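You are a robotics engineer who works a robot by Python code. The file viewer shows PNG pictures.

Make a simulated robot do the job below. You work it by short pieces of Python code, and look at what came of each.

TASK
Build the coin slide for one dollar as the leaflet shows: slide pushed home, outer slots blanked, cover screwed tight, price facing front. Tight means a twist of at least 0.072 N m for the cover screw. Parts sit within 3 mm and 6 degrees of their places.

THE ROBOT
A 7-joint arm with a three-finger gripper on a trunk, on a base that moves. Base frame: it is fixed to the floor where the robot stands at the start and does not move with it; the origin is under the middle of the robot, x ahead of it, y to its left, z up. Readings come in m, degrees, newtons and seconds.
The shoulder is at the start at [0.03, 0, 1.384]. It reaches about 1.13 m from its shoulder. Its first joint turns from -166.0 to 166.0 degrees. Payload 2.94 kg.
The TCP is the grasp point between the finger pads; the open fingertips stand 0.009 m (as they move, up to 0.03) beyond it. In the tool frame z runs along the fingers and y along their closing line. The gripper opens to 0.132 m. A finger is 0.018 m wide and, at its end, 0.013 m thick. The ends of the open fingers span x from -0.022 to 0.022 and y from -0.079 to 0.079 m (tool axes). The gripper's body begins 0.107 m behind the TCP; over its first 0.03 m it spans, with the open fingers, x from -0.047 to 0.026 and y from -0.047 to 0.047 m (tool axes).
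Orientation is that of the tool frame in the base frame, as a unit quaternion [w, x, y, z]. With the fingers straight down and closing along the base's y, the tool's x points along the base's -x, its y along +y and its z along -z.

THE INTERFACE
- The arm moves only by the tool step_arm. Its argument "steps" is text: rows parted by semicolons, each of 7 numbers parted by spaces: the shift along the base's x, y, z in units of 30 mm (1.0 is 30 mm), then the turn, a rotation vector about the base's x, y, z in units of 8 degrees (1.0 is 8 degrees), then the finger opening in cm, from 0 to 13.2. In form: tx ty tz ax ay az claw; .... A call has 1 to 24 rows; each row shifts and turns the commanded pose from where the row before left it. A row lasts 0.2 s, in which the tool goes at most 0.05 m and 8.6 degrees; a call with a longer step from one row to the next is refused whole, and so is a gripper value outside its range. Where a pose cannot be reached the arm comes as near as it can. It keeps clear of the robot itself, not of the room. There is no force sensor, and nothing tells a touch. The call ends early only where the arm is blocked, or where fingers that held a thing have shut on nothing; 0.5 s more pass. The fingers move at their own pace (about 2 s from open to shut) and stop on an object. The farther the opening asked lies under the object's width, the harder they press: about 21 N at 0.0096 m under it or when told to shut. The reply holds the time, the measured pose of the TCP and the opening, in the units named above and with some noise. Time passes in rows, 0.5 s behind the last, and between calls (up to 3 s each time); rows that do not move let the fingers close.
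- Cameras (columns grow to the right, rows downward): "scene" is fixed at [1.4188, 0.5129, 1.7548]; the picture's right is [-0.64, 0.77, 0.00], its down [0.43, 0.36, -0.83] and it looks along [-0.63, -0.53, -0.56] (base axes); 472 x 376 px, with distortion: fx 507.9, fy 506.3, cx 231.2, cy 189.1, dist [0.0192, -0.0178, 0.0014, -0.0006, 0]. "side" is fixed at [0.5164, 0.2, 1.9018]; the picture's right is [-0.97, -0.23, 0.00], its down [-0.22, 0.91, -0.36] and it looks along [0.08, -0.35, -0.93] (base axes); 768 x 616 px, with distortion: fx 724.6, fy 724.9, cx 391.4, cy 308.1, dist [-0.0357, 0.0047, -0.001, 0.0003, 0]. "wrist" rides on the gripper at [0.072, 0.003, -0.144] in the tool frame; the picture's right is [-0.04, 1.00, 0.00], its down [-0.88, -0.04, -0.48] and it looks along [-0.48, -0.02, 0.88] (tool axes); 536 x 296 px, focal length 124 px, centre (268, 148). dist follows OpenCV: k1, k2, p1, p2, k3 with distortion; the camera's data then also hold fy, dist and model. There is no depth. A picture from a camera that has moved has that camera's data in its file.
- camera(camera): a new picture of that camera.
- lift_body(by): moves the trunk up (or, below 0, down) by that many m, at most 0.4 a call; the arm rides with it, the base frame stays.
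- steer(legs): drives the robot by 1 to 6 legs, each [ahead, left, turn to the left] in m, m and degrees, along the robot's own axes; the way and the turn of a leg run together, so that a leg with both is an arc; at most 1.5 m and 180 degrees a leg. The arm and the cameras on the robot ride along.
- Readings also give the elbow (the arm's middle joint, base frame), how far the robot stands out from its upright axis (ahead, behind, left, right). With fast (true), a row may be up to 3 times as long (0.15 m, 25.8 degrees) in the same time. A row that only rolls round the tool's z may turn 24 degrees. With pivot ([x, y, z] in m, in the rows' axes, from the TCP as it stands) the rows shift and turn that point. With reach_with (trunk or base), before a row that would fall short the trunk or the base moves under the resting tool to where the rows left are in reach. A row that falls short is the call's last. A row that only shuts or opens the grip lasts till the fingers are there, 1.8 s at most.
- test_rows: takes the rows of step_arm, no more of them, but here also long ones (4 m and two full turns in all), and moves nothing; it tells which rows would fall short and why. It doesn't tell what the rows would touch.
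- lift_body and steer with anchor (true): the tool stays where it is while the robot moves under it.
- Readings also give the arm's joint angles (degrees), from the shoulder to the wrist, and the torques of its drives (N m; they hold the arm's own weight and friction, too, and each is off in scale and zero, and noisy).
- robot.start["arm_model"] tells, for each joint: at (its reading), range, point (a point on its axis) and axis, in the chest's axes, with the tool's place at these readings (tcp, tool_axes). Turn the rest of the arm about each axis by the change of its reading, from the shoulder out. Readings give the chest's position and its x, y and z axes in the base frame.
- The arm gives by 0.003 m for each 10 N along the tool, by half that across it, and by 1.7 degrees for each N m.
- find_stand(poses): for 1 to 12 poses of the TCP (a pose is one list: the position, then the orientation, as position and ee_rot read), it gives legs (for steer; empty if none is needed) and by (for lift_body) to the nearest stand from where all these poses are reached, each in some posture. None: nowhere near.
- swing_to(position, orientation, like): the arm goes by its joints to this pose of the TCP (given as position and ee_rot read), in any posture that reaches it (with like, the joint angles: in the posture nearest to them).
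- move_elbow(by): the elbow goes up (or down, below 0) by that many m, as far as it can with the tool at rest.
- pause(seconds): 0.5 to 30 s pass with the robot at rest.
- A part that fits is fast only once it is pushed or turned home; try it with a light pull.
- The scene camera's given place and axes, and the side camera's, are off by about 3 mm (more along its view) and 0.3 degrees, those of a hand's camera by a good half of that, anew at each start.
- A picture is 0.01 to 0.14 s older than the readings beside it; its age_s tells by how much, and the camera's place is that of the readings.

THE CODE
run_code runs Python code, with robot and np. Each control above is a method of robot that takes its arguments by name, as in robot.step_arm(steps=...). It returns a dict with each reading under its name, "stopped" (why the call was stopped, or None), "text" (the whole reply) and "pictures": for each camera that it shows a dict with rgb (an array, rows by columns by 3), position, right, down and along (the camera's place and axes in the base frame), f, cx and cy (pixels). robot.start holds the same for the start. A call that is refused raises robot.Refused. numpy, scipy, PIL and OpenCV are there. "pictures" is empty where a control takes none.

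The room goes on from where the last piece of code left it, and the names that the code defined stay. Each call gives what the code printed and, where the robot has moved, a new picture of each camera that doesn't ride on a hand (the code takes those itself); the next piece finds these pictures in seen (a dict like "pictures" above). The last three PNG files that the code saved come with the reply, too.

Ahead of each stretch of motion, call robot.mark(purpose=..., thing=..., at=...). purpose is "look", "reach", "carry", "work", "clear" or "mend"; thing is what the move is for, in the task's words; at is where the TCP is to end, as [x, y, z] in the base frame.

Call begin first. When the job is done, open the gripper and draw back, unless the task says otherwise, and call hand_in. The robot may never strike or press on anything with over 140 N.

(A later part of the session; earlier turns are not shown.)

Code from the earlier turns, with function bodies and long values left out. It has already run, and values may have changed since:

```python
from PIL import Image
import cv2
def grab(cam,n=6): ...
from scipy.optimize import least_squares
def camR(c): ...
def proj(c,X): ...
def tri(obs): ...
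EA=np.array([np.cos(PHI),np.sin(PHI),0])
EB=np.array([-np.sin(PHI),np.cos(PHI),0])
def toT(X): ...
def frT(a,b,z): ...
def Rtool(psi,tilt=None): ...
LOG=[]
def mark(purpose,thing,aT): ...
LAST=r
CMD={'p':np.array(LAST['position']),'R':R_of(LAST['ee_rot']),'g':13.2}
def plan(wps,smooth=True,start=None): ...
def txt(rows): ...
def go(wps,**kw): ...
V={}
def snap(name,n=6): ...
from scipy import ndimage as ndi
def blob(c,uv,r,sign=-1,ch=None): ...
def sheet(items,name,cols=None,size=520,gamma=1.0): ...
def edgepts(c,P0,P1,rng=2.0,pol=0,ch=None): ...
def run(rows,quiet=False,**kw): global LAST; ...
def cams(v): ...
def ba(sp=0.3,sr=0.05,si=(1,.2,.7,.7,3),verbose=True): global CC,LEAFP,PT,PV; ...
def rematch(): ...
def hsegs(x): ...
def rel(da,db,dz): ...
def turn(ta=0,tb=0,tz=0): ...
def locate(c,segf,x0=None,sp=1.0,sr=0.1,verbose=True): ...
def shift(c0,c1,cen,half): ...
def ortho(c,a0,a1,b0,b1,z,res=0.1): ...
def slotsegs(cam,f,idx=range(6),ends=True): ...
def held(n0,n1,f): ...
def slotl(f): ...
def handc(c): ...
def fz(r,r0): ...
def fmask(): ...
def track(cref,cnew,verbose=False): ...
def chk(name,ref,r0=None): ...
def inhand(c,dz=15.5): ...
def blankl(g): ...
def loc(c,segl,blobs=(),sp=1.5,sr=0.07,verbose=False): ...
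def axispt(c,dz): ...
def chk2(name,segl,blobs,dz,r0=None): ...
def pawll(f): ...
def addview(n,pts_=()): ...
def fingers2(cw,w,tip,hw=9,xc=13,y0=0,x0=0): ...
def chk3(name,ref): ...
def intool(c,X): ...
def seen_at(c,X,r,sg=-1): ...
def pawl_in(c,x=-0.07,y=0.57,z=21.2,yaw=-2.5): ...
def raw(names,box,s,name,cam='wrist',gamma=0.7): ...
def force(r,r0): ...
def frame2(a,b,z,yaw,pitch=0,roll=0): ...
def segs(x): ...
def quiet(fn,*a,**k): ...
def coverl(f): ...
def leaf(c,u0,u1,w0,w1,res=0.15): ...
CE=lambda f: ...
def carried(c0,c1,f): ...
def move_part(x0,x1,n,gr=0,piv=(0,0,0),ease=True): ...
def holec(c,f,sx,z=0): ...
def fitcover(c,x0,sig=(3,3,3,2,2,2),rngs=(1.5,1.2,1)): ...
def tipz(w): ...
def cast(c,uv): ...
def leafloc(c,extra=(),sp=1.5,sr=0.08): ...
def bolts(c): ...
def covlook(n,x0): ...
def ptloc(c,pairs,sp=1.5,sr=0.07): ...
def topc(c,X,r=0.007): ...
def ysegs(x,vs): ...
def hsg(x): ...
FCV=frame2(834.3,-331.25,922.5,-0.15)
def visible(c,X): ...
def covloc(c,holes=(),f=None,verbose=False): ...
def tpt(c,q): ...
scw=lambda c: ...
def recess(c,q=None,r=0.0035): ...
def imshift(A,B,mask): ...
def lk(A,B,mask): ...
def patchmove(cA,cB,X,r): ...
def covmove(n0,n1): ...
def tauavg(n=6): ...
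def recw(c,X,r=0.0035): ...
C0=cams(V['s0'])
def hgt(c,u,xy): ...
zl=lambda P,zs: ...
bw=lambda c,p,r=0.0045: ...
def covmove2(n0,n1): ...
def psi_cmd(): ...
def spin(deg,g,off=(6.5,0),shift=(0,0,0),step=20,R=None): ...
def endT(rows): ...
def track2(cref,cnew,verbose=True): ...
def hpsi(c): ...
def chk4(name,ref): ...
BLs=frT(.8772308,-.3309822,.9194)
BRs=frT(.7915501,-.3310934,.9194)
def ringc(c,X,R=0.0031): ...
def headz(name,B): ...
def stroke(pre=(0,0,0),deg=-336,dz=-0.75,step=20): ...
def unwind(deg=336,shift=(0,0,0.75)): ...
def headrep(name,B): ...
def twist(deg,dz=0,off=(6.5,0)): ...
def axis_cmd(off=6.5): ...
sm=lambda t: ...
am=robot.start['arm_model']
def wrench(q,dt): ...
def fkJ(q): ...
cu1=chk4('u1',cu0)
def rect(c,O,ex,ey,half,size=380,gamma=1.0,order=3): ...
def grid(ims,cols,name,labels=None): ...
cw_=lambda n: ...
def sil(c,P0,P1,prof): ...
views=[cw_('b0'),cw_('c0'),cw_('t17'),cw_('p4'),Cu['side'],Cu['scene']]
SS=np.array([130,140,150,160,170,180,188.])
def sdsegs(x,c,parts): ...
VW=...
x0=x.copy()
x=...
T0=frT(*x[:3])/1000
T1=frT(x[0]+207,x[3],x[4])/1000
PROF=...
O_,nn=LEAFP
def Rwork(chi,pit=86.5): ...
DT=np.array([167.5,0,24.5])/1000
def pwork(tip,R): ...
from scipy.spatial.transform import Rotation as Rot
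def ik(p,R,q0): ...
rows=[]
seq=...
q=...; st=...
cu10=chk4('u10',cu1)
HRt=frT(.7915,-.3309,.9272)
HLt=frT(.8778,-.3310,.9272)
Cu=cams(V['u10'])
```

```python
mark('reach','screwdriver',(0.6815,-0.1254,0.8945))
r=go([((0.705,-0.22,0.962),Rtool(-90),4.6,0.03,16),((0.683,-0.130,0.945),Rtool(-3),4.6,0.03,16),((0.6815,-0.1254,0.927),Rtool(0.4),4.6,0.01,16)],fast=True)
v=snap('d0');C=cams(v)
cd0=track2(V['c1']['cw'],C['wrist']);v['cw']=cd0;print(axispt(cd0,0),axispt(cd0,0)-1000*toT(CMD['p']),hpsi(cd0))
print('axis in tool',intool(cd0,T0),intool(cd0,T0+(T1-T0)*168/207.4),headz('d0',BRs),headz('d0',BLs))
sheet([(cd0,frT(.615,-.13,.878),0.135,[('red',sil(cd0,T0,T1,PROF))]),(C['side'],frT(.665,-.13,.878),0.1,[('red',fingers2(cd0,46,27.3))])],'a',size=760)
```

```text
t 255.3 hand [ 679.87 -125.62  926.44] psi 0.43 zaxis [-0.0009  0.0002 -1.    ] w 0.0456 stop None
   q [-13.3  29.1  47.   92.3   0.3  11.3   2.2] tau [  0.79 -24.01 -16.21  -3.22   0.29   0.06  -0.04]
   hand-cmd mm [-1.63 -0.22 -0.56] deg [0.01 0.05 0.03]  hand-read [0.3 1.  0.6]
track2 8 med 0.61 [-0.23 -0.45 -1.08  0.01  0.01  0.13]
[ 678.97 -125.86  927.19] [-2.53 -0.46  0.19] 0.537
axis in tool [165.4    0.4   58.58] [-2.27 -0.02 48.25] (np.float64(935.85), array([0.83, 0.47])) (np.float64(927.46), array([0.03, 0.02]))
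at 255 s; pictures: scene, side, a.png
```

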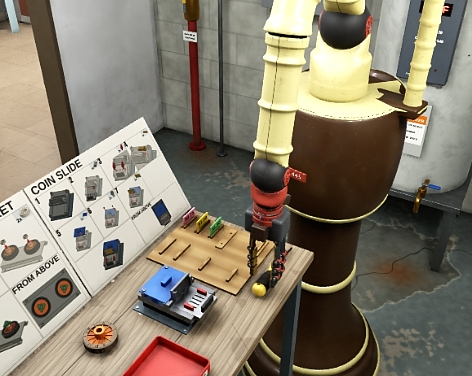

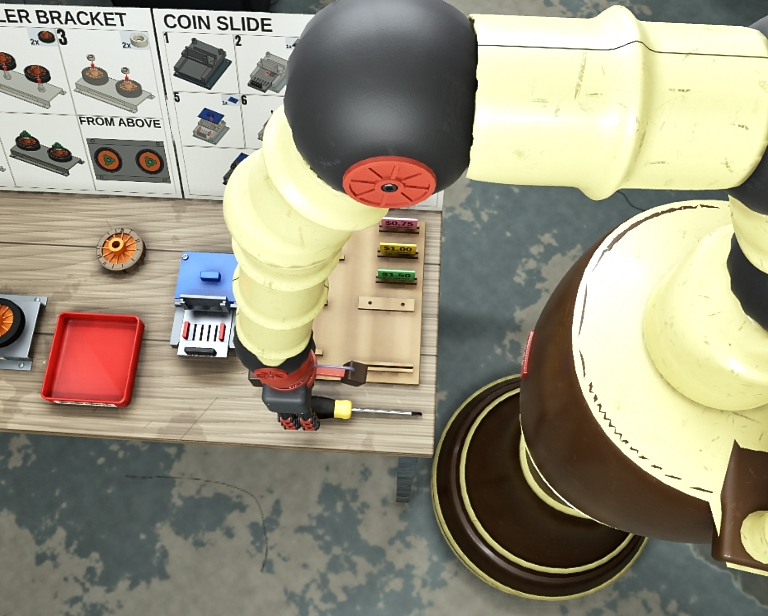

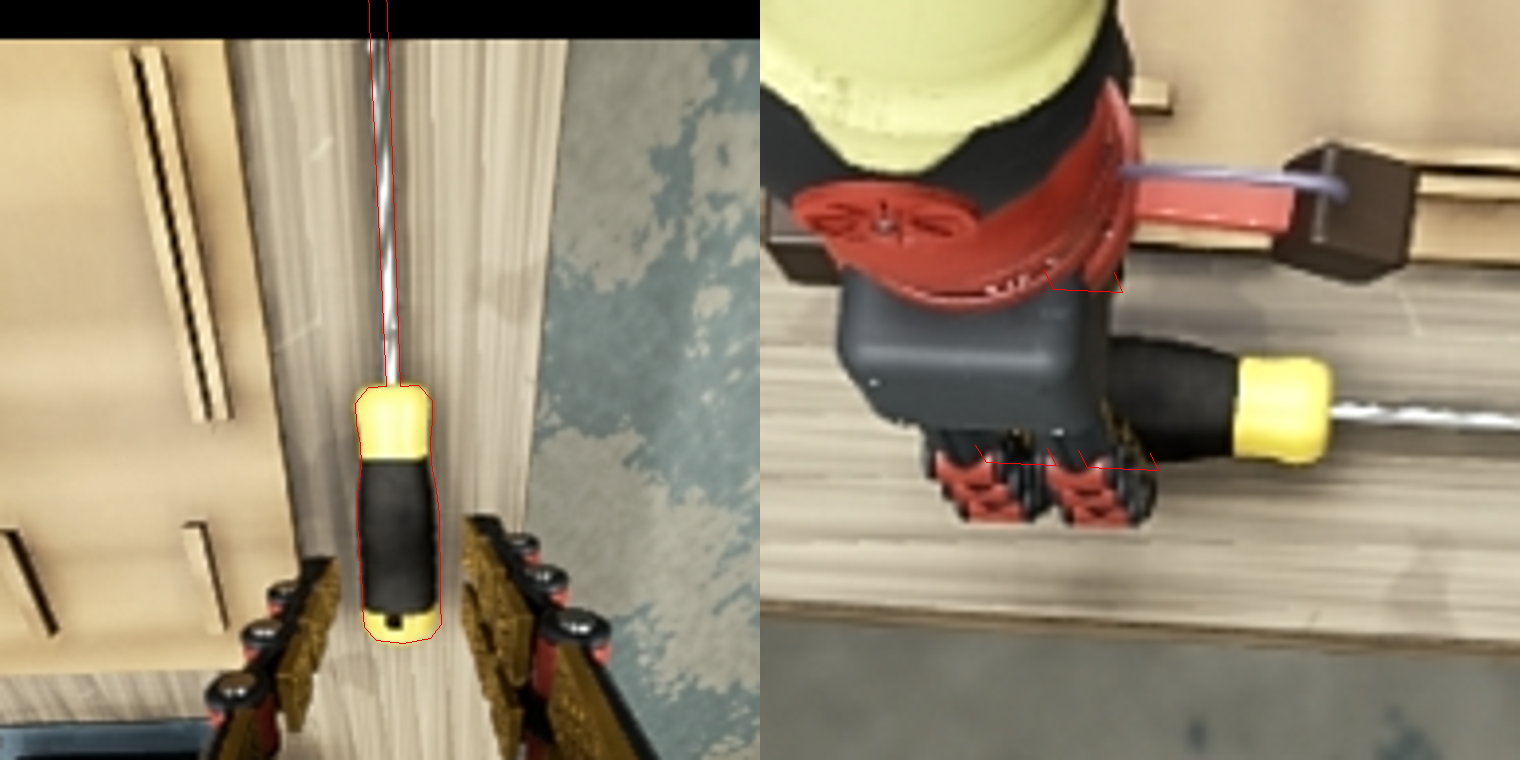

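```python
Rd=LAST
r=run(np.vstack([plan([((0.682,-0.1254,0.902),None,4.6,0.012),((0.682,-0.1254,0.8948),None,4.6,0.004)]),np.r_[np.zeros(6),0],np.r_[np.zeros(6),0]]))
PICK=dict(CMD)
v=snap('d1');C=cams(v)
cd1=track2(cd0,C['wrist']);v['cw']=cd1;print(axispt(cd1,0),axispt(cd1,0)-1000*toT(CMD['p']),hpsi(cd1),wrench(r['joint angles'],np.array(r['joint torques'])-Rd['joint torques']))
print('axis in tool',intool(cd1,T0),intool(cd1,T0+(T1-T0)*168/207.4))
sheet([(cd1,frT(.635,-.13,.878),0.1,[('red',sil(cd1,T0,T1,PROF))]),(C['side'],frT(.585,-.13,.878),0.1,[('red',sil(C['side'],T0,T1,PROF))]),(C['scene'],frT(.645,-.13,.878),0.1,[('red',sil(C['scene'],T0,T1,PROF))])],'a',size=520)
```

```text
t 258.1 hand [ 680.78 -125.86  895.84] psi 0.42 zaxis [ 0.0034  0.0026 -1.    ] w 0.0336 stop None
   q [-13.1  33.1  47.8  89.3   1.3   9.2   1. ] tau [  1.27 -22.81 -14.33  -2.1    0.27   0.52  -0.13]
   hand-cmd mm [-1.22 -0.46  1.04] deg [ 0.15 -0.19  0.02]  hand-read [-1.4  0.3  0.8]
track2 81 med 0.28 [-1.33  0.79 -0.2   0.02  0.01  0.03]
[ 681.39 -127.23  896.42] [-0.61 -1.83  1.62] 0.442 (array([-1.5, -1. , -1.3]), array([ 0. , -0.2,  0.3, -0.1,  0. , -0. ]))
axis in tool [167.94   1.39  27.06] [ 0.23  1.29 17.48]
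at 258 s; pictures: scene, side, a.png
```

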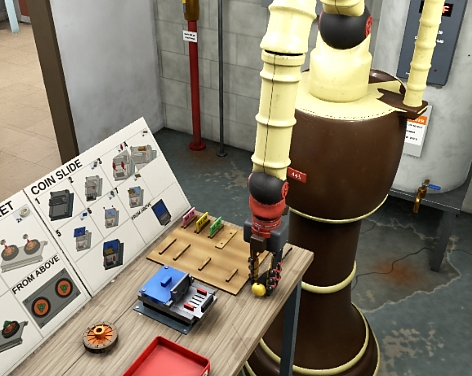

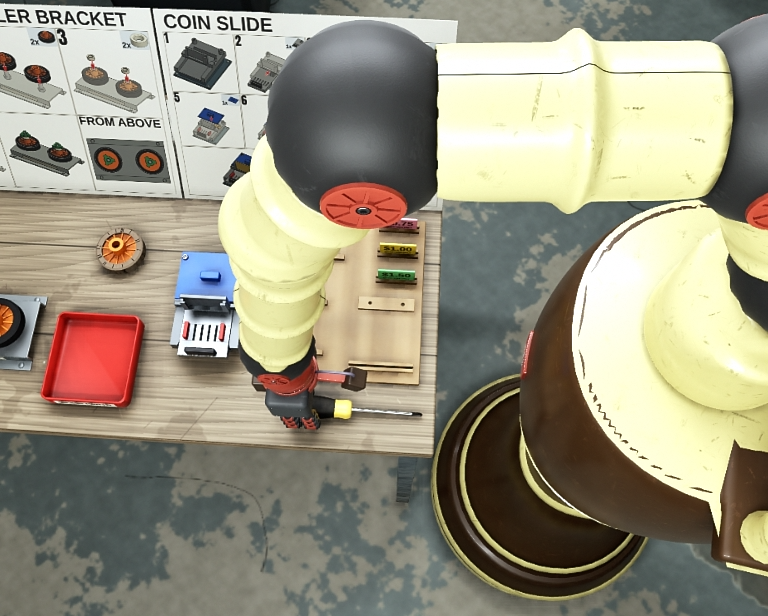

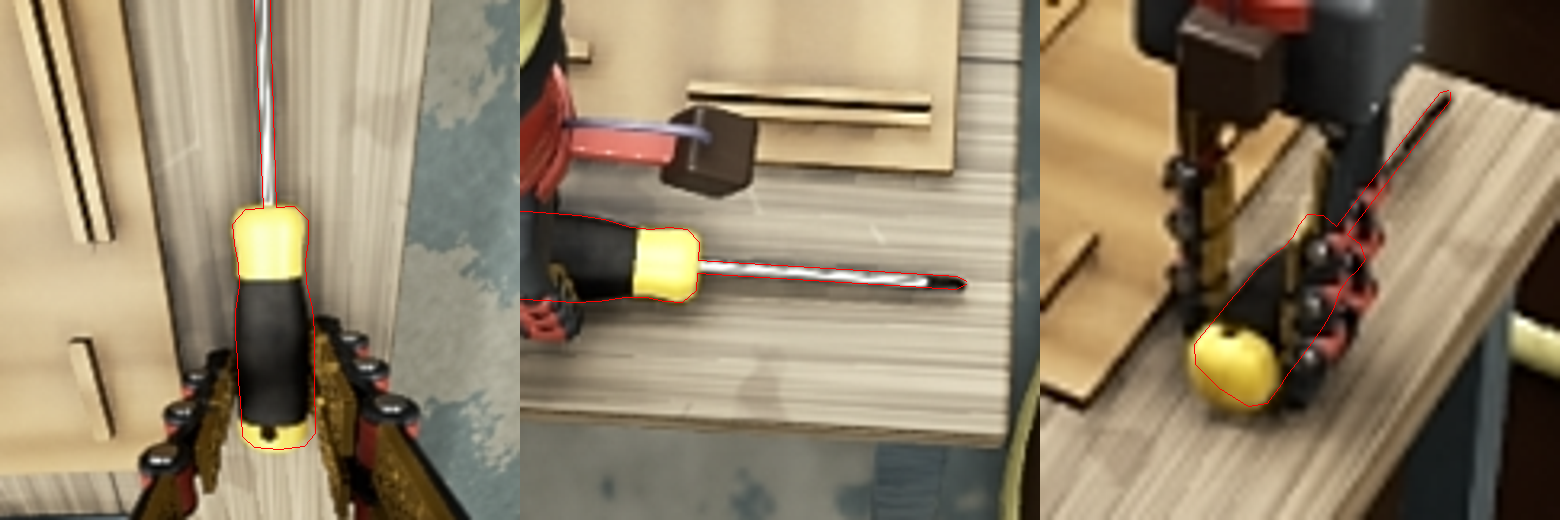

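```python
DT=np.array([167.5,0.3,26.0])/1000
W=[(rel(0,0,35),None,0,0.015)]
for tip,ch,pt in[((560,-150,935),0,18),((670,-225,965),2,48),((790,-310,972),4,76),((865,-331,962),5,86.5)]:
    W.append((pwork(tip,Rwork(ch,pt)),Rwork(ch,pt),0,0.035,7))
W+=[(pwork((877.7,-331,948),Rwork(5)),None,0,0.012),(pwork((877.7,-331,937),Rwork(5)),None,0,0.006)]
rows=plan(W);p=CMD['p'].copy();R=CMD['R']
for x in rows:
    p=p+x[:3];R=Rot.from_rotvec(x[3:6])*R;print((1000*toT(p+R.apply(DT))).round(),(1000*toT(p+R.apply([.095,0,-.144]))).round(),(1000*toT(p+R.apply([0,0,-.268]))).round())
print(len(rows),robot.test_rows(steps=txt(rows[:24]))['text'],np.degrees((R*Rwork(5).inv()).magnitude()))
```

```text
[ 515. -126.  875.] [ 587. -126. 1045.] [ 682. -125. 1169.]
[ 515. -126.  886.] [ 587. -126. 1056.] [ 682. -125. 1180.]
[ 515. -126.  898.] [ 587. -126. 1068.] [ 682. -125. 1192.]
[ 521. -130.  909.] [ 584. -130. 1082.] [ 673. -130. 1211.]
[ 535. -138.  919.] [ 580. -138. 1098.] [ 655. -138. 1235.]
[ 551. -146.  929.] [ 577. -146. 1112.] [ 637. -146. 1257.]
[ 569. -158.  937.] [ 576. -158. 1121.] [ 620. -158. 1271.]
[ 589. -173.  941.] [ 577. -174. 1125.] [ 605. -174. 1279.]
[ 611. -188.  946.] [ 579. -189. 1128.] [ 591. -189. 1284.]
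[ 633. -203.  953.] [ 583. -205. 1130.] [ 579. -205. 1287.]
[ 658. -218.  961.] [ 589. -220. 1132.] [ 568. -221. 1287.]
[ 681. -234.  964.] [ 595. -237. 1128.] [ 559. -239. 1280.]
[ 704. -251.  963.] [ 603. -256. 1118.] [ 552. -259. 1265.]
[ 728. -268.  964.] [ 612. -275. 1108.] [ 548. -278. 1250.]
[ 753. -285.  966.] [ 623. -293. 1098.] [ 545. -298. 1233.]
[ 778. -302.  970.] [ 636. -311. 1088.] [ 545. -318. 1215.]
[ 809. -315.  969.] [ 657. -327. 1074.] [ 554. -335. 1191.]
[ 846. -326.  964.] [ 686. -339. 1054.] [ 573. -349. 1162.]
[ 868. -331.  958.] [ 704. -346. 1041.] [ 586. -356. 1144.]
[ 875. -331.  951.] [ 710. -346. 1034.] [ 592. -356. 1137.]
[ 878. -331.  945.] [ 713. -346. 1028.] [ 596. -356. 1130.]
[ 878. -331.  940.] [ 713. -346. 1022.] [ 596. -356. 1125.]
[ 878. -331.  937.] [ 713. -346. 1020.] [ 596. -356. 1122.]
23 every row is in reach 0.007819887124476836
at 258 s; pictures: scene, side
```

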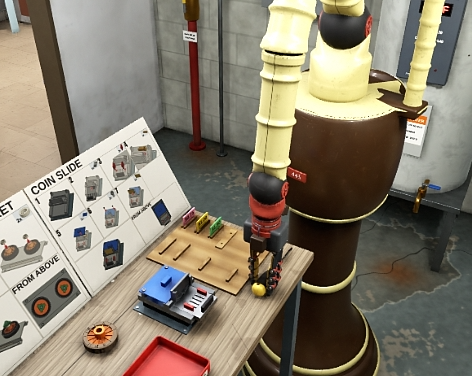

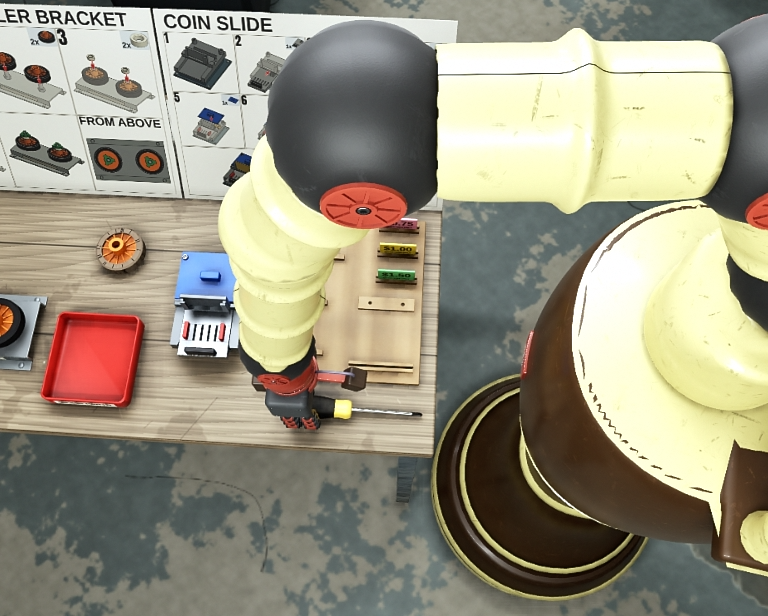

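```python
mark('carry','screwdriver',pwork((877.7,-331,925),Rwork(5)))
def yel(c):
    I=c['rgb'].astype(float)[55:130,245:295];m=np.clip((np.minimum(I[...,0],I[...,1])-I[...,2]-55)/25,0,1)*(I[...,0]>150);ys,xs=np.mgrid[55:130,245:295]
    return np.array([(m*xs).sum()/m.sum(),(m*ys).sum()/m.sum(),m.sum()]).round(2)
r=go(W[:1]);c=grab('wrist',1);print(yel(cd1),yel(c))
if abs(yel(c)[1]-yel(cd1)[1])<2.0:
    r=go(W[1:])
v=snap('d2');C=cams(v);cd2=C['wrist'];print(yel(cd2))
def sdp(c): return tpt(c,DT*1000),tpt(c,DT*1000+207.4*np.array([-np.cos(np.radians(3.5)),0,-np.sin(np.radians(3.5))]))
P0,P1=sdp(cd2)
sheet([(C[k],(P0+P1)/2,0.12,[('red',sil(C[k],P0,P1,PROF))]) for k in('wrist','side','scene')]+[(cd1,sum(sdp(cd1))/2,.12,[('red',sil(cd1,*sdp(cd1),PROF))])]+[(C[k],HLt+[0,0,.01],0.03,[('red',sil(C[k],P0,P1,PROF))]) for k in('side','scene')],'a',cols=3,size=520)
```

```text
t 259.4 hand [ 678.98 -125.58  929.57] psi 0.43 zaxis [ 0.0038  0.0014 -1.    ] w 0.0336 stop None
   q [-13.2  28.7  47.   92.5   0.8  11.3   1.7] tau [  0.66 -23.99 -16.74  -3.85   0.29   0.02  -0.06]
   hand-cmd mm [-3.02 -0.18 -0.23] deg [ 0.08 -0.22  0.03]  hand-read [-0.7  0.   1.3]
[267.28  96.84 330.64] [267.23  96.5  295.24]
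t 264.0 hand [ 862.5  -333.87 1106.71] psi 2.86 zaxis [ 0.994   0.0889 -0.0635] w 0.0333 stop None
   q [ 18.4  30.5  61.1  81.2 -34.3 -80.7   4. ] tau [  1.22 -25.32 -16.67  -4.35   0.36  -2.79  -0.01]
   hand-cmd mm [ 0.44 -1.2   0.93] deg [0.14 0.15 0.1 ]  hand-read [0.2 1.7 1.5]
[274.55  98.96 102.52]
at 264 s; pictures: scene, side, a.png
```

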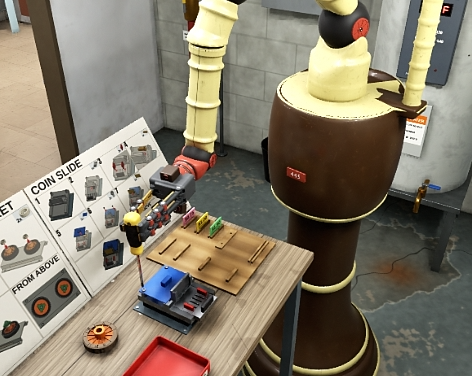

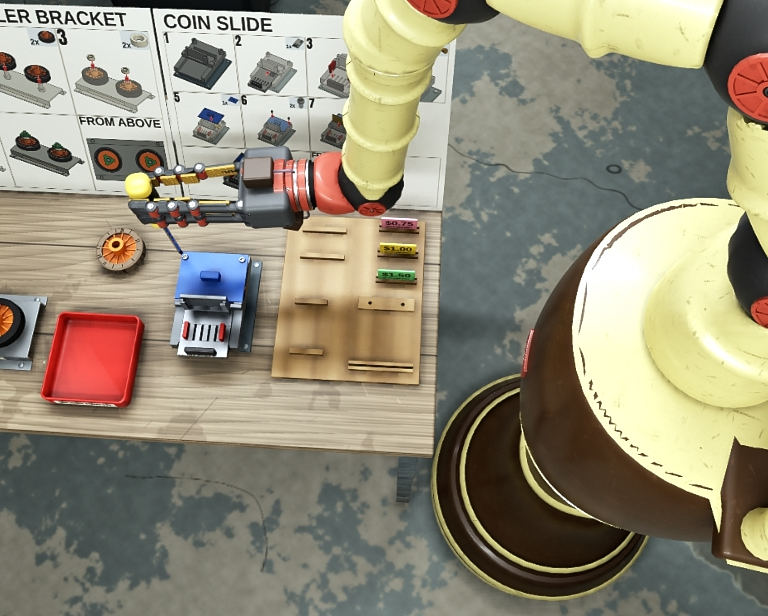

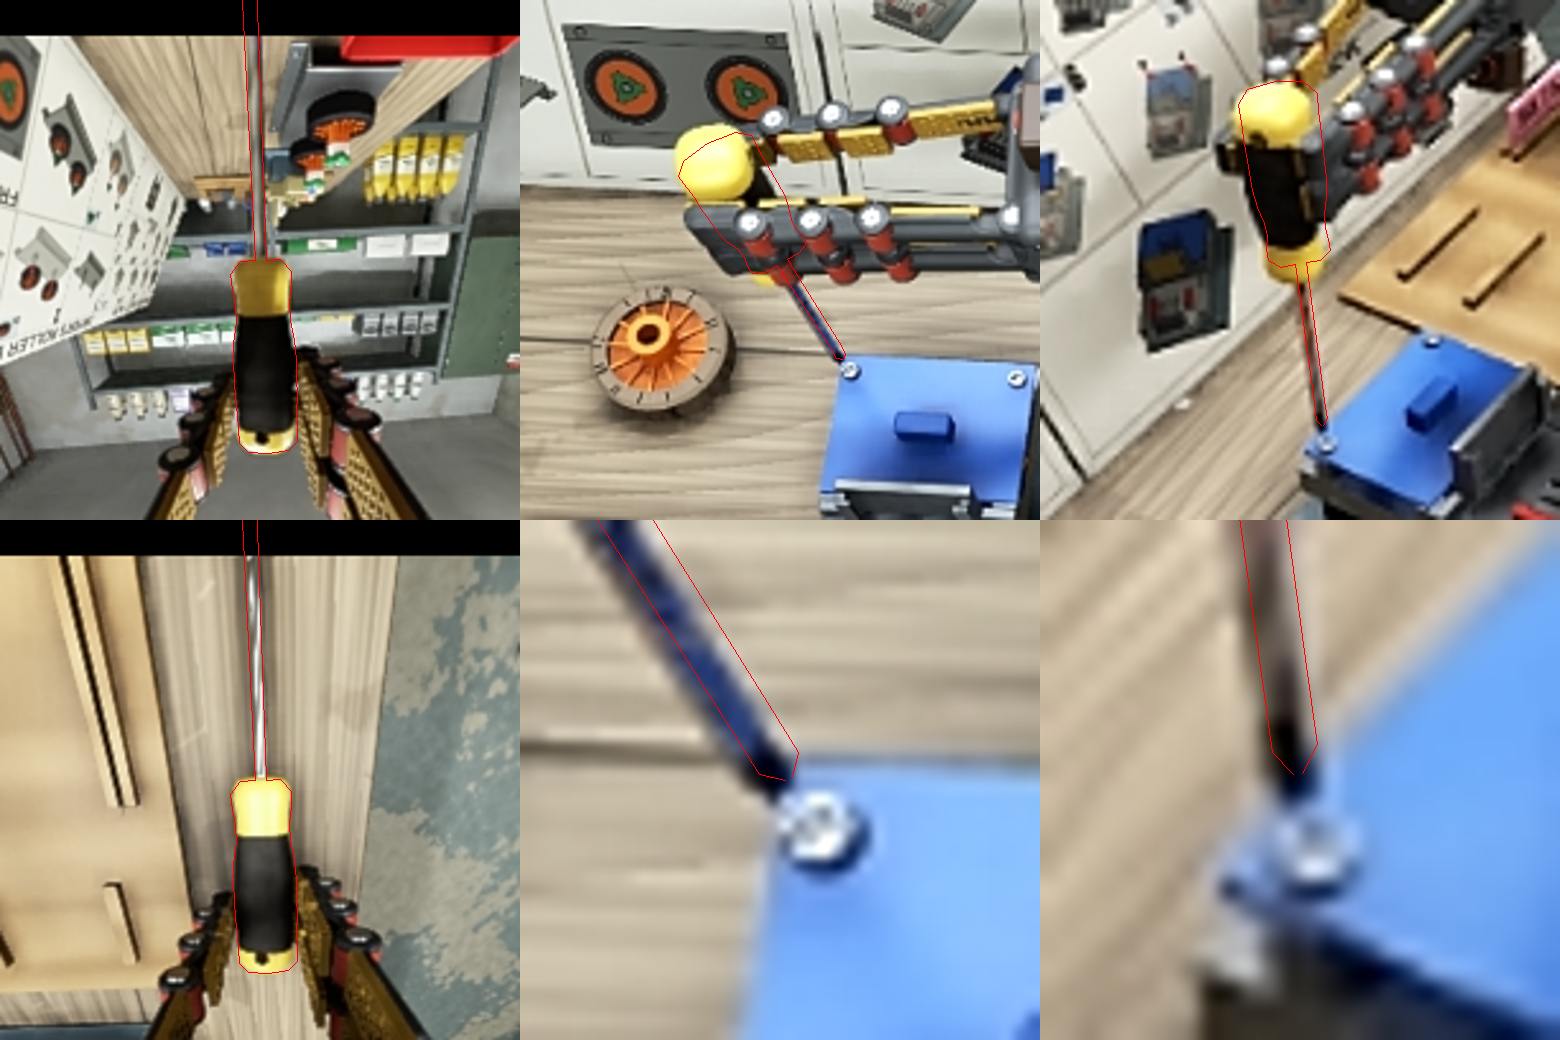

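```python
def strip(c,A,zs,ls):
    v=c['position']-A;v[2]=0;v/=np.linalg.norm(v);n=np.cross([0,0,1],v)
    Z,L=np.meshgrid(zs,ls,indexing='ij');U=proj(c,np.r_[A[:2],0]+np.outer(L.ravel(),n)/1000+np.outer(Z.ravel(),[0,0,1])/1000)-.5
    return np.stack([ndi.map_coordinates(c['rgb'][...,k].astype(float),[U[:,1],U[:,0]],order=3) for k in range(3)],-1).reshape(len(zs),len(ls),3),n
def shaft(name,A,bg,ztip,show=True):
    zs=np.arange(1000,915,-.15);ls=np.arange(-12,12.01,.15);out=[];N=[];ims=[]
    for k in('side','scene'):
        I,n=strip(cams(V[name])[k],A,zs,ls);B,_=strip(cams(V[bg])[k],A,zs,ls)
        rat=(I.mean(2)+5)/(B.mean(2)+5);res=[]
        for z0,z1 in((ztip+7,ztip+15),(ztip+20,ztip+40),(ztip+40,ztip+60)):
            m=(zs>z0)&(zs<z1);p=rat[m].mean(0);j=p.argmin();lo=np.median(p[:25]);hi=np.median(p[-25:]);e=[]
            for sg,ref in((-1,lo),(1,hi)):
                th=0.5*ref+0.5*p[j];i=j
                while 0<i<len(p)-1 and p[i]<th: i+=sg
                e.append(ls[i]-sg*.15*(p[i]-th)/(p[i]-p[i-sg]+1e-9))
            res.append((np.mean(e),e[1]-e[0]))
        print(k,np.round(res,2).tolist());out.append([x[0] for x in res]);N.append(toT(n)[:2])
        for J in(I,B):
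            J=np.clip(J,0,255).astype(np.uint8).copy();J[::4,80]=(255,0,0)
            for z in(927.3,937.3): J[np.argmin(abs(zs-z)),::4]=(0,255,0)
            ims.append(cv2.resize(J,None,fx=1.6,fy=1.6,interpolation=cv2.INTER_NEAREST))
    d=np.linalg.solve(np.array(N),np.array(out)).T;print('offset a,b at tip+11,+30,+50',d.round(2).tolist())
    if show: grid(ims,4,'a')
    return d
AL=frT(.8773,-.3310,.9273)
for k in('side','scene'):
    hc=holec(C0[k],FCV,43);print(k,1000*toT(FCV(43+hc[0],hc[1],0)));hc=holec(C0[k],FCV,-43);print(k,1000*toT(FCV(-43+hc[0],hc[1],0)))
d=shaft('d2',AL,'d1',935)
```

```text
side [ 877.0175 -331.5319  922.5   ]
side [ 791.0994 -330.9938  922.5   ]
scene [ 876.8311 -331.8822  922.5   ]
scene [ 790.42  -331.386  922.5  ]
side [[-1.62, 4.61], [-1.85, 5.3], [-1.95, 5.15]]
scene [[-1.87, 4.08], [-2.11, 5.22], [-2.22, 4.88]]
offset a,b at tip+11,+30,+50 [[2.32, -0.37], [2.64, -0.4], [2.78, -0.43]]
at 264 s; pictures: a.png
```

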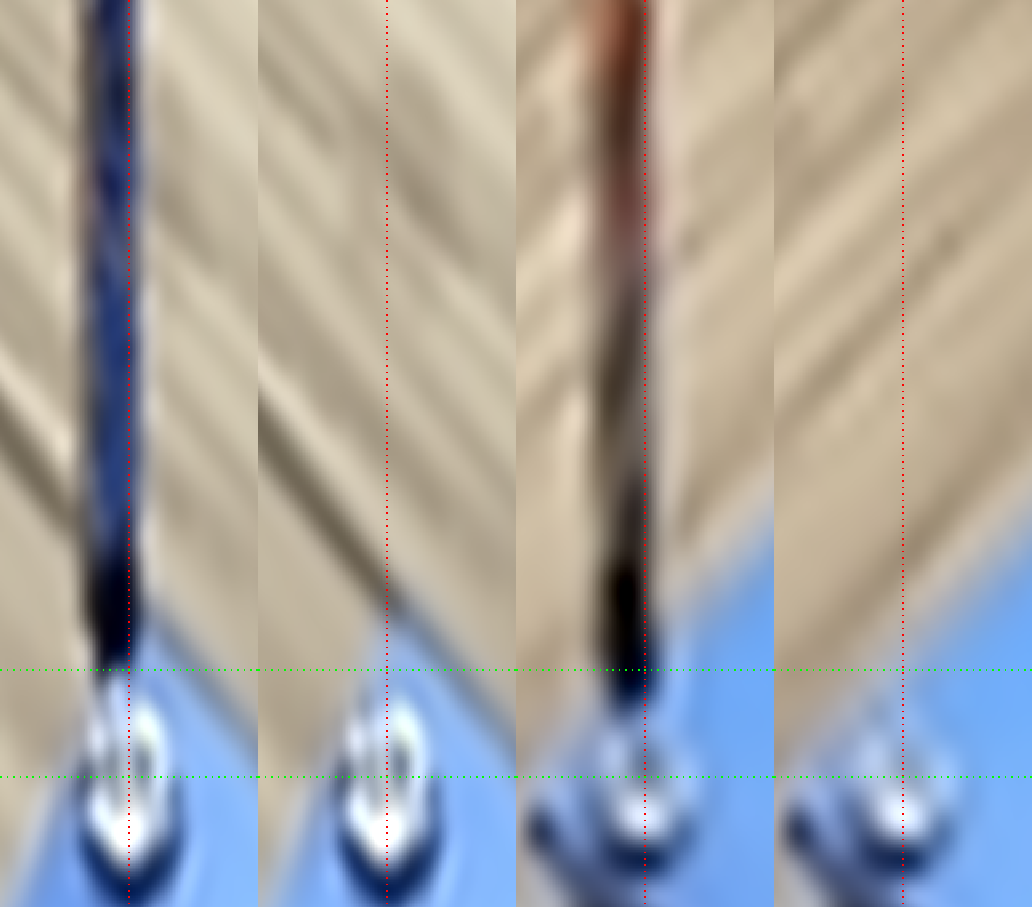

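```python
Rw=[LAST['joint torques']]
r=run([np.r_[frT(-0.0009,0.00005,-0.0015),0,0,0,0]]*2+[np.r_[0,0,-0.0014,0,0,0,0]]*3);Rw.append(r['joint torques'])
v=snap('d3');d=shaft('d3',AL,'d1',929.5)
```

```text
t 265.9 hand [ 860.07 -333.57 1098.94] psi 4.65 zaxis [ 0.994   0.0881 -0.0647] w 0.0333 stop None
   q [ 18.4  31.3  61.5  80.7 -34.2 -81.2   3.6] tau [  1.02 -25.01 -17.06  -4.65   0.32  -2.88  -0.02]
   hand-cmd mm [-0.19 -1.    0.36] deg [0.02 0.21 0.07]  hand-read [ 1.1 -0.4  0.7]
side [[-0.68, 5.82], [-0.7, 5.31], [-0.88, 5.16]]
scene [[0.43, 5.48], [0.53, 4.41], [0.09, 4.69]]
offset a,b at tip+11,+30,+50 [[0.24, 0.82], [0.19, 0.91], [0.59, 0.68]]
at 266 s; pictures: scene, side, a.png
```

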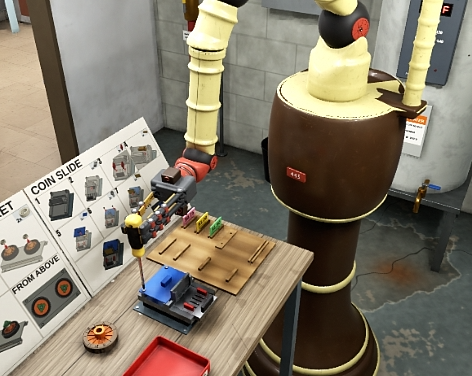

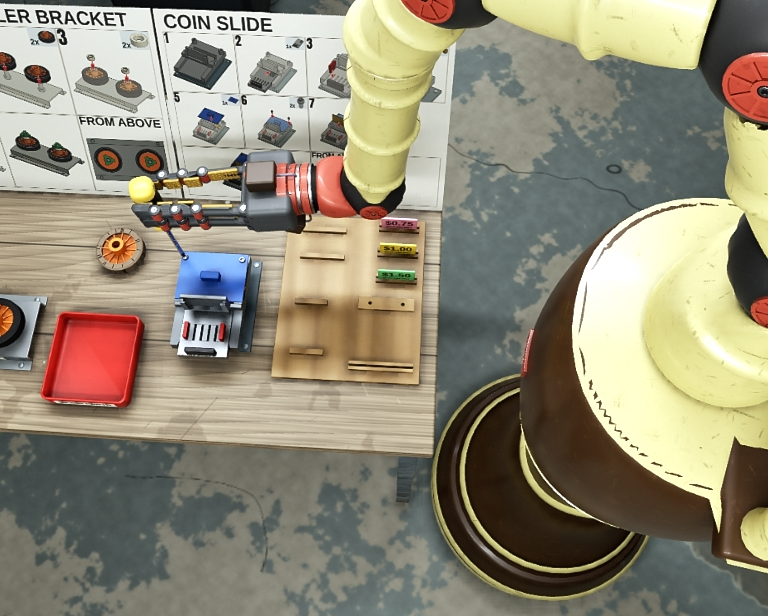

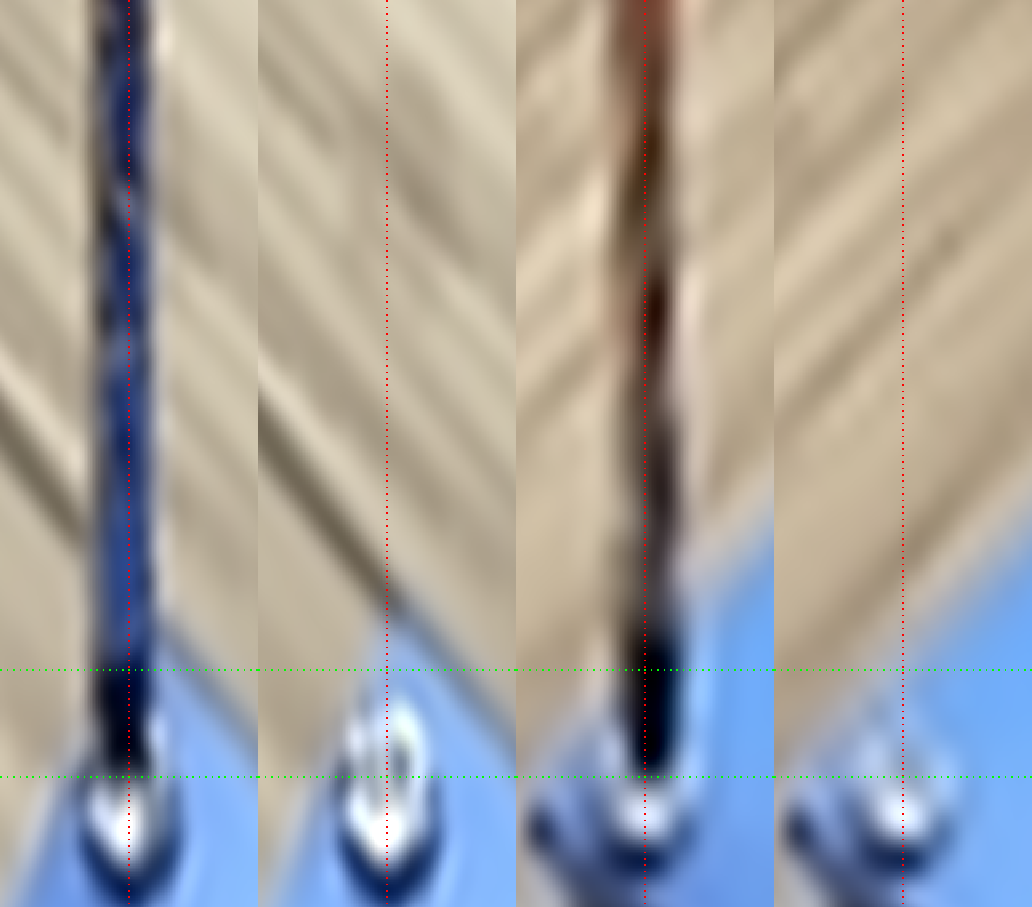

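```python
def butt(name):
    Cc=cams(V[name]);P0,P1=sdp(Cc['wrist']);X=P1+(P0-P1)*8/207;ob=[]
    for k in('side','scene'):
        c=Cc[k];u=proj(c,X)[0];I=c['rgb'].astype(float);ys,xs=np.mgrid[:I.shape[0],:I.shape[1]]+.5;rad=0.021*c['f']/((X-c['position'])@camR(c)[2])
        y=np.clip((I[...,0]-I[...,2]-45)/50,0,1)*np.clip((I[...,0]-60)/100,0,1)
        for it in range(3):
            m=y*(np.hypot(xs-u[0],ys-u[1])<rad);u=np.array([(m*xs).sum(),(m*ys).sum()])/m.sum()
        ob.append((c,u))
    X,e=tri(ob);return (1000*toT(X)).round(2)
def inhand(name):
    c=V[name]['wrist'];h=blob(c,np.array([267.3,158.5]),3.0,-1,0)
    g=c['rgb'].astype(float)[:,264:271].mean(1);y=g[:,0]-g[:,2];d=y[1:]-y[:-1];j=100+np.argmin(d[100:118]);w=np.clip(-d[j-2:j+3],0,None)
    return h.round(2),round(float(w@np.arange(j-2,j+3)/w.sum()+1),2)
def wrench2(r,base):
    q=r['joint angles'];p,ax,pt=fkJ(q);p=p+CMD['R'].apply(DT);A=np.cross(ax,p-pt);w=1/np.array([.4,.45,.4,.4,.1,.13,.06]);dt=np.array(r['joint torques'])-base
    F=np.linalg.lstsq(A*w[:,None],dt*w,rcond=None)[0];return toT(F).round(1),(dt-A@F).round(2)
tipcmd=lambda:(1000*toT(CMD['p']+CMD['R'].apply(DT))).round(2)
print(butt('d2'),butt('d3'),[inhand(n) for n in('d1','d2','d3')],tipcmd())
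baseW=np.mean(Rw,0)
mark('work','cover screw',rel(0,-0.6,-4.6))
r=run([np.r_[frT(0.0001,-0.0006,-0.0002),0,0,0,0]]+[np.r_[0,0,-0.0011,0,0,0,0]]*4)
v=snap('d4');d=shaft('d4',AL,'d1',926);print(butt('d4'),inhand('d4'),wrench2(r,baseW),tipcmd())
raw(['d3','d4'],(235,70,300,175),8,'c','wrist',0.7)
```

```text
[ 880.28 -330.5  1129.02] [ 878.29 -329.72 1121.98] [(array([267.64, 157.38]), 110.53), (array([267.55, 157.42]), 110.29), (array([267.56, 157.4 ]), 110.3)] [ 875.9  -330.92  929.8 ]
t 267.0 hand [ 861.27 -332.79 1096.31] psi 8.25 zaxis [ 0.9942  0.0877 -0.0629] w 0.0333 stop None
   q [ 18.4  31.9  61.5  80.2 -34.2 -81.3   3.4] tau [  0.55 -22.95 -15.93  -3.88   0.13  -1.89   0.1 ]
   hand-cmd mm [0.91 0.38 2.33] deg [-0.2   0.09  0.06]  hand-read [0.4 1.5 1.6]
side [[-0.72, 5.93], [-0.68, 5.29], [-1.03, 5.39]]
scene [[0.01, 5.47], [0.21, 4.53], [-0.15, 4.49]]
offset a,b at tip+11,+30,+50 [[0.52, 0.5], [0.37, 0.64], [0.84, 0.59]]
[ 878.32 -329.47 1119.05] (array([267.45, 157.41]), 110.29) (array([ 2.1,  0.7, -4.5]), array([ 0.27, -0.04, -0.5 ,  0.09, -0.02,  0.1 ,  0.03])) [ 876.   -331.52  925.2 ]
at 267 s; pictures: scene, side, a.png, c.png
```

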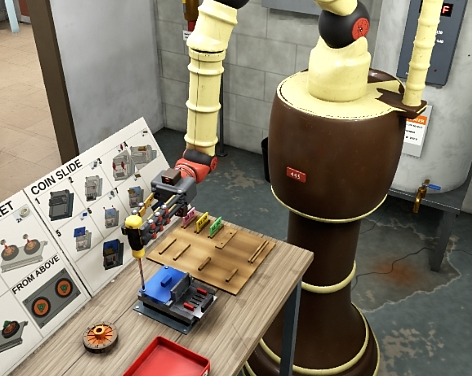

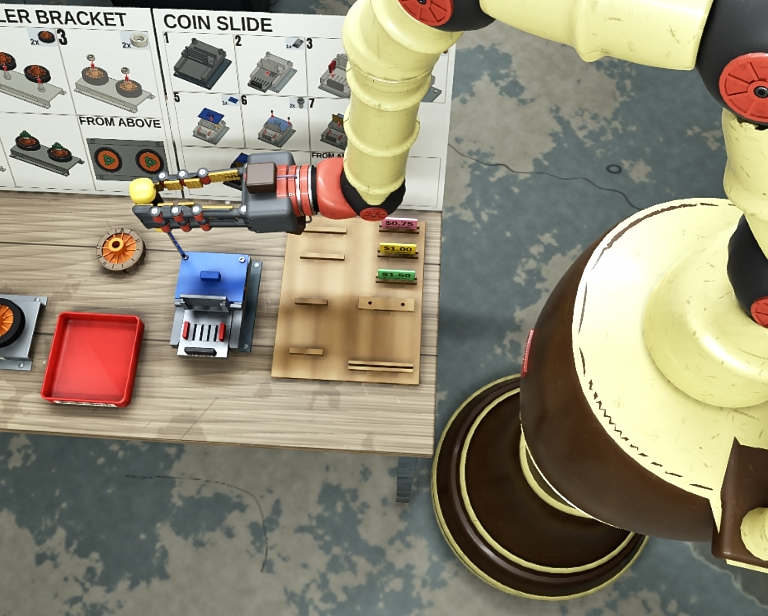

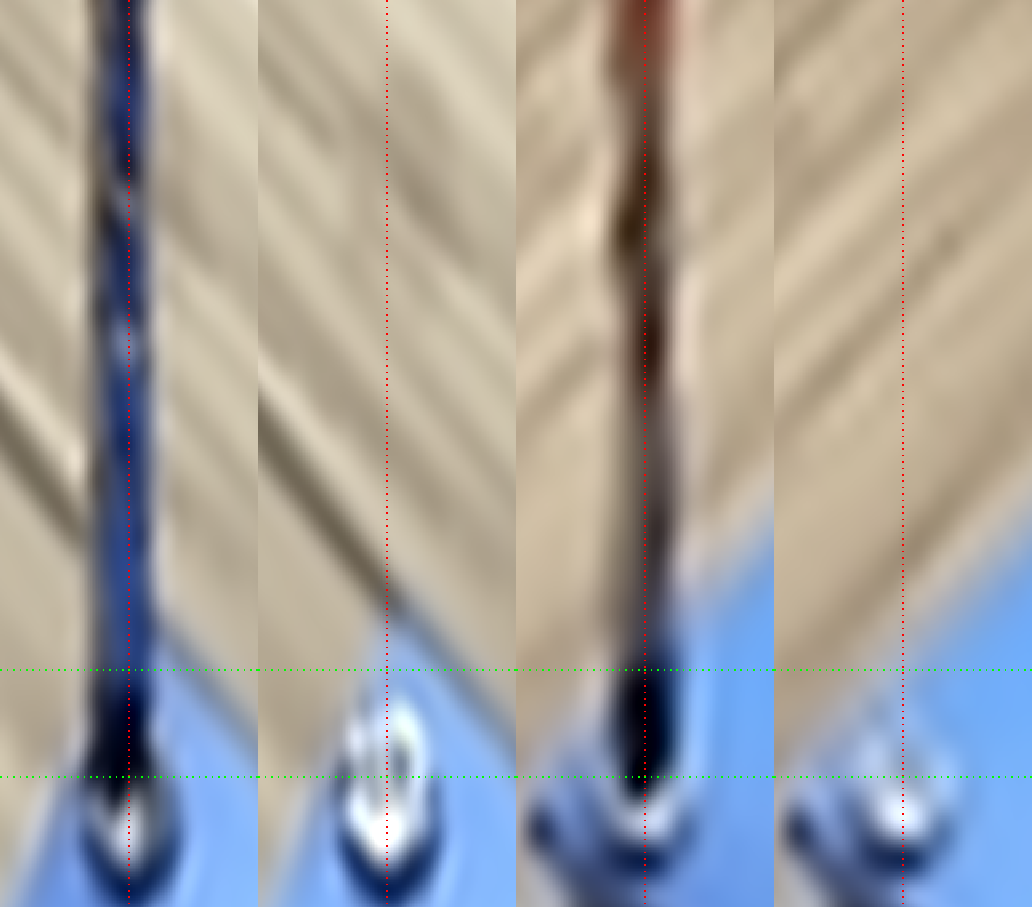

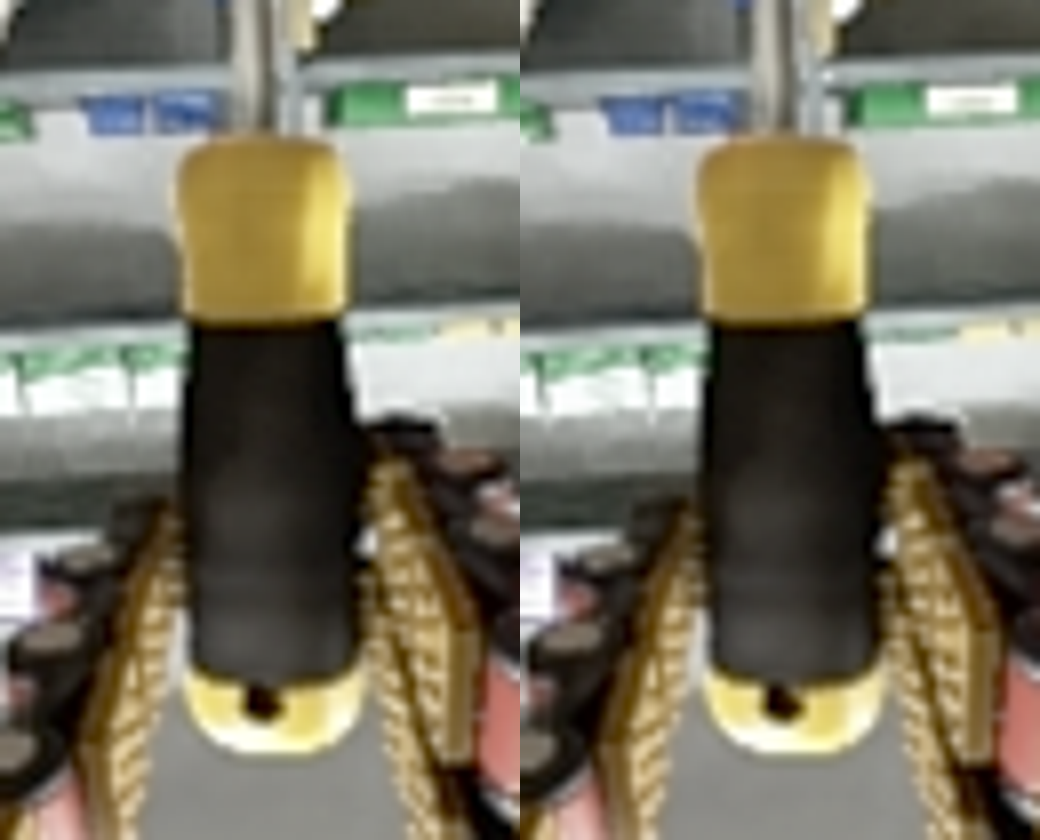

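```python
DT=np.array([168.5,0.3,27.0])/1000
def sweep(deg,shift=(0,0,0),step=3):
    R=CMD['R'];n=max(2,int(np.ceil(abs(deg)/step+1)));w=np.ones(n);w[0]=w[-1]=.5;s=np.r_[0,np.cumsum(w)]/w.sum()
    o=R.apply(DT);P=np.array([-Rot.from_rotvec([0,0,np.radians(deg*t)]).apply(o)+t*frT(*shift)/1000 for t in s])
    return np.c_[np.diff(P,axis=0),np.zeros((n,2)),np.radians(deg)*np.diff(s),np.zeros(n)]
chi=lambda:round(float(np.degrees(np.arctan2(*toT(CMD['R'].apply([0,0,1]))[1::-1]))),1)
# gravity model from free readings, for forces at any posture
def gfeat(q):
    p,ax,pt=fkJ(q);ends=np.vstack([pt,p]);F=[]
    Rm=np.eye(3)
    for a0,q0,qq in zip(am['axis'],am['at'],q): a=Rm@np.array(a0);Rm=Rot.from_rotvec(a/np.linalg.norm(a)*np.radians(qq-q0)).as_matrix()@Rm
    M=Rm@np.array(am['tool_axes']).T;g=np.array([0,0,9.81])
    for k,P in((1,pt[2]),(2,pt[3]),(4,pt[5]),(6,p)): F.append([ax[j]@np.cross(P-pt[j],g) if j<=k else 0 for j in range(7)])
    for e in(M[:,0],M[:,1]): F.append([ax[j]@np.cross(0.05*e,g) for j in range(7)])
    return np.array(F).T
GQ=[l[0] for l in LOG];GF=np.array([gfeat(l['joint angles']) for l in GQ]);GT=np.array([l['joint torques'] for l in GQ]);sg=np.array([.35,.4,.35,.35,.09,.11,.06])
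gres=lambda x:np.r_[(((GF@x[:6])*(1+x[6:13])+x[13:20]-GT)/sg).ravel(),x[6:13]/.04]
GX=least_squares(gres,np.r_[2,2,2,1,0,0,np.zeros(14)],loss='soft_l1').x;GX=least_squares(gres,GX,loss='cauchy').x;print(GX.round(2))
grav=lambda r:(gfeat(r['joint angles'])@GX[:6])*(1+GX[6:13])+GX[13:20]
print([wrench2(V[n]['r'],grav(V[n]['r']))[0] for n in('d2','d3','d4')])
rows=sweep(-18,(-0.2,0,-1.5));mark('work','cover screw',endT(rows));r=run(rows)
v=snap('d5');d=shaft('d5',AL,'d1',926);print(chi(),butt('d5'),inhand('d5'),wrench2(r,grav(r)),tipcmd())
raw(['d4','d5'],(235,70,300,175),8,'c','wrist',0.7)
```

```text
[ 1.5   2.73  2.27  1.05  0.07  0.08 -0.    0.    0.01 -0.04 -0.01  0.03 -0.    0.48  1.9   1.26  0.39  0.21  0.04 -0.03]
[array([-2.5, -0.2,  1.6]), array([-0.9, -0.1,  0.8]), array([ 0.8,  0.5, -3.4])]
t 268.7 hand [ 859.29 -326.32 1095.27] psi -8.17 zaxis [ 0.9721 -0.2267 -0.0605] w 0.0333 stop None
   q [  6.7  29.8  64.   82.8  -4.1 -83.5   0.1] tau [  0.3  -21.2  -14.88  -3.24  -0.2   -1.77   0.22]
   hand-cmd mm [-1.15  1.64  2.79] deg [-0.29  0.04 -0.11]  hand-read [-1.3  2.8  1.8]
Traceback (most recent call last):
  File "code149", line 22, in <module>
    v=snap('d5');d=shaft('d5',AL,'d1',926);print(chi(),butt('d5'),inhand('d5'),wrench2(r,grav(r)),tipcmd())
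                   ~~~~~^^^^^^^^^^^^^^^^^^
  File "code146", line 15, in shaft
    e.append(ls[i]-sg*.15*(p[i]-th)/(p[i]-p[i-sg]+1e-9))
                                          ~^^^^^^
IndexError: index 161 is out of bounds for axis 0 with size 161
at 269 s; pictures: scene, side
```

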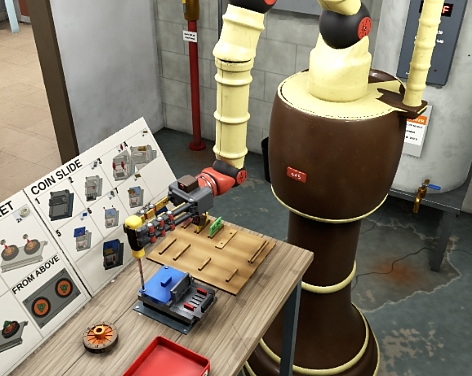

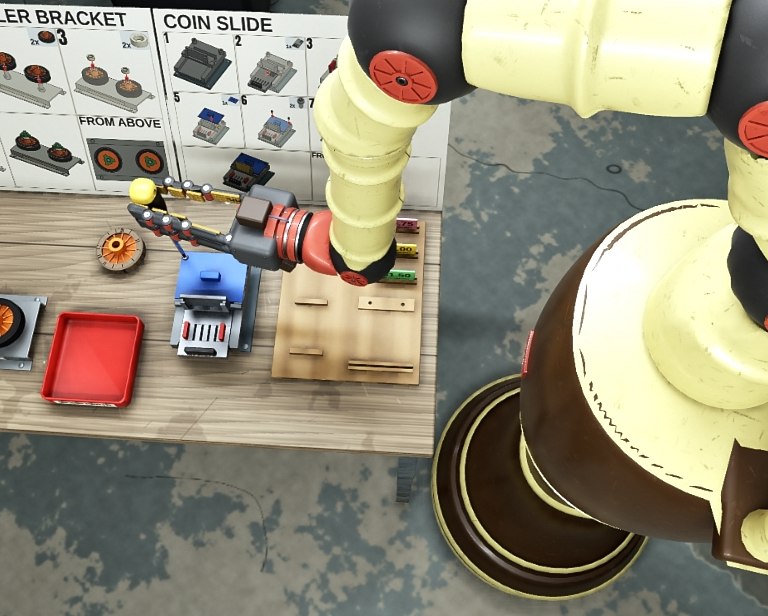

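```python
def strips(names,A,fn='a',z0=965):
    zs=np.arange(z0,915,-.15);ls=np.arange(-9,9.01,.15);ims=[];lab=[]
    for k in('side','scene'):
        for n in names:
            J=np.clip(strip(cams(V[n])[k],A,zs,ls)[0],0,255).astype(np.uint8).copy();J[::4,60]=(255,0,0)
            for z in(927.3,937.3): J[np.argmin(abs(zs-z)),::4]=(0,255,0)
            ims.append(cv2.resize(J,None,fx=1.6,fy=1.6,interpolation=cv2.INTER_NEAREST));lab.append(n)
    grid(ims,len(ims),fn,lab)
print(chi(),butt('d5'),inhand('d5'),wrench2(r,grav(r)),tipcmd())
strips(['d2','d4','d5'],AL)
raw(['d4','d5'],(235,70,300,175),8,'c','wrist',0.7)
```

```text
-13.0 [ 878.36 -329.26 1118.14] (array([267.82, 157.29]), 110.34) (array([ 1. ,  1. , -4.3]), array([ 0.63,  0.51, -0.08, -0.01, -0.09, -0.09,  0.  ])) [ 876.73 -331.44  922.64]
at 269 s; pictures: a.png, c.png
```

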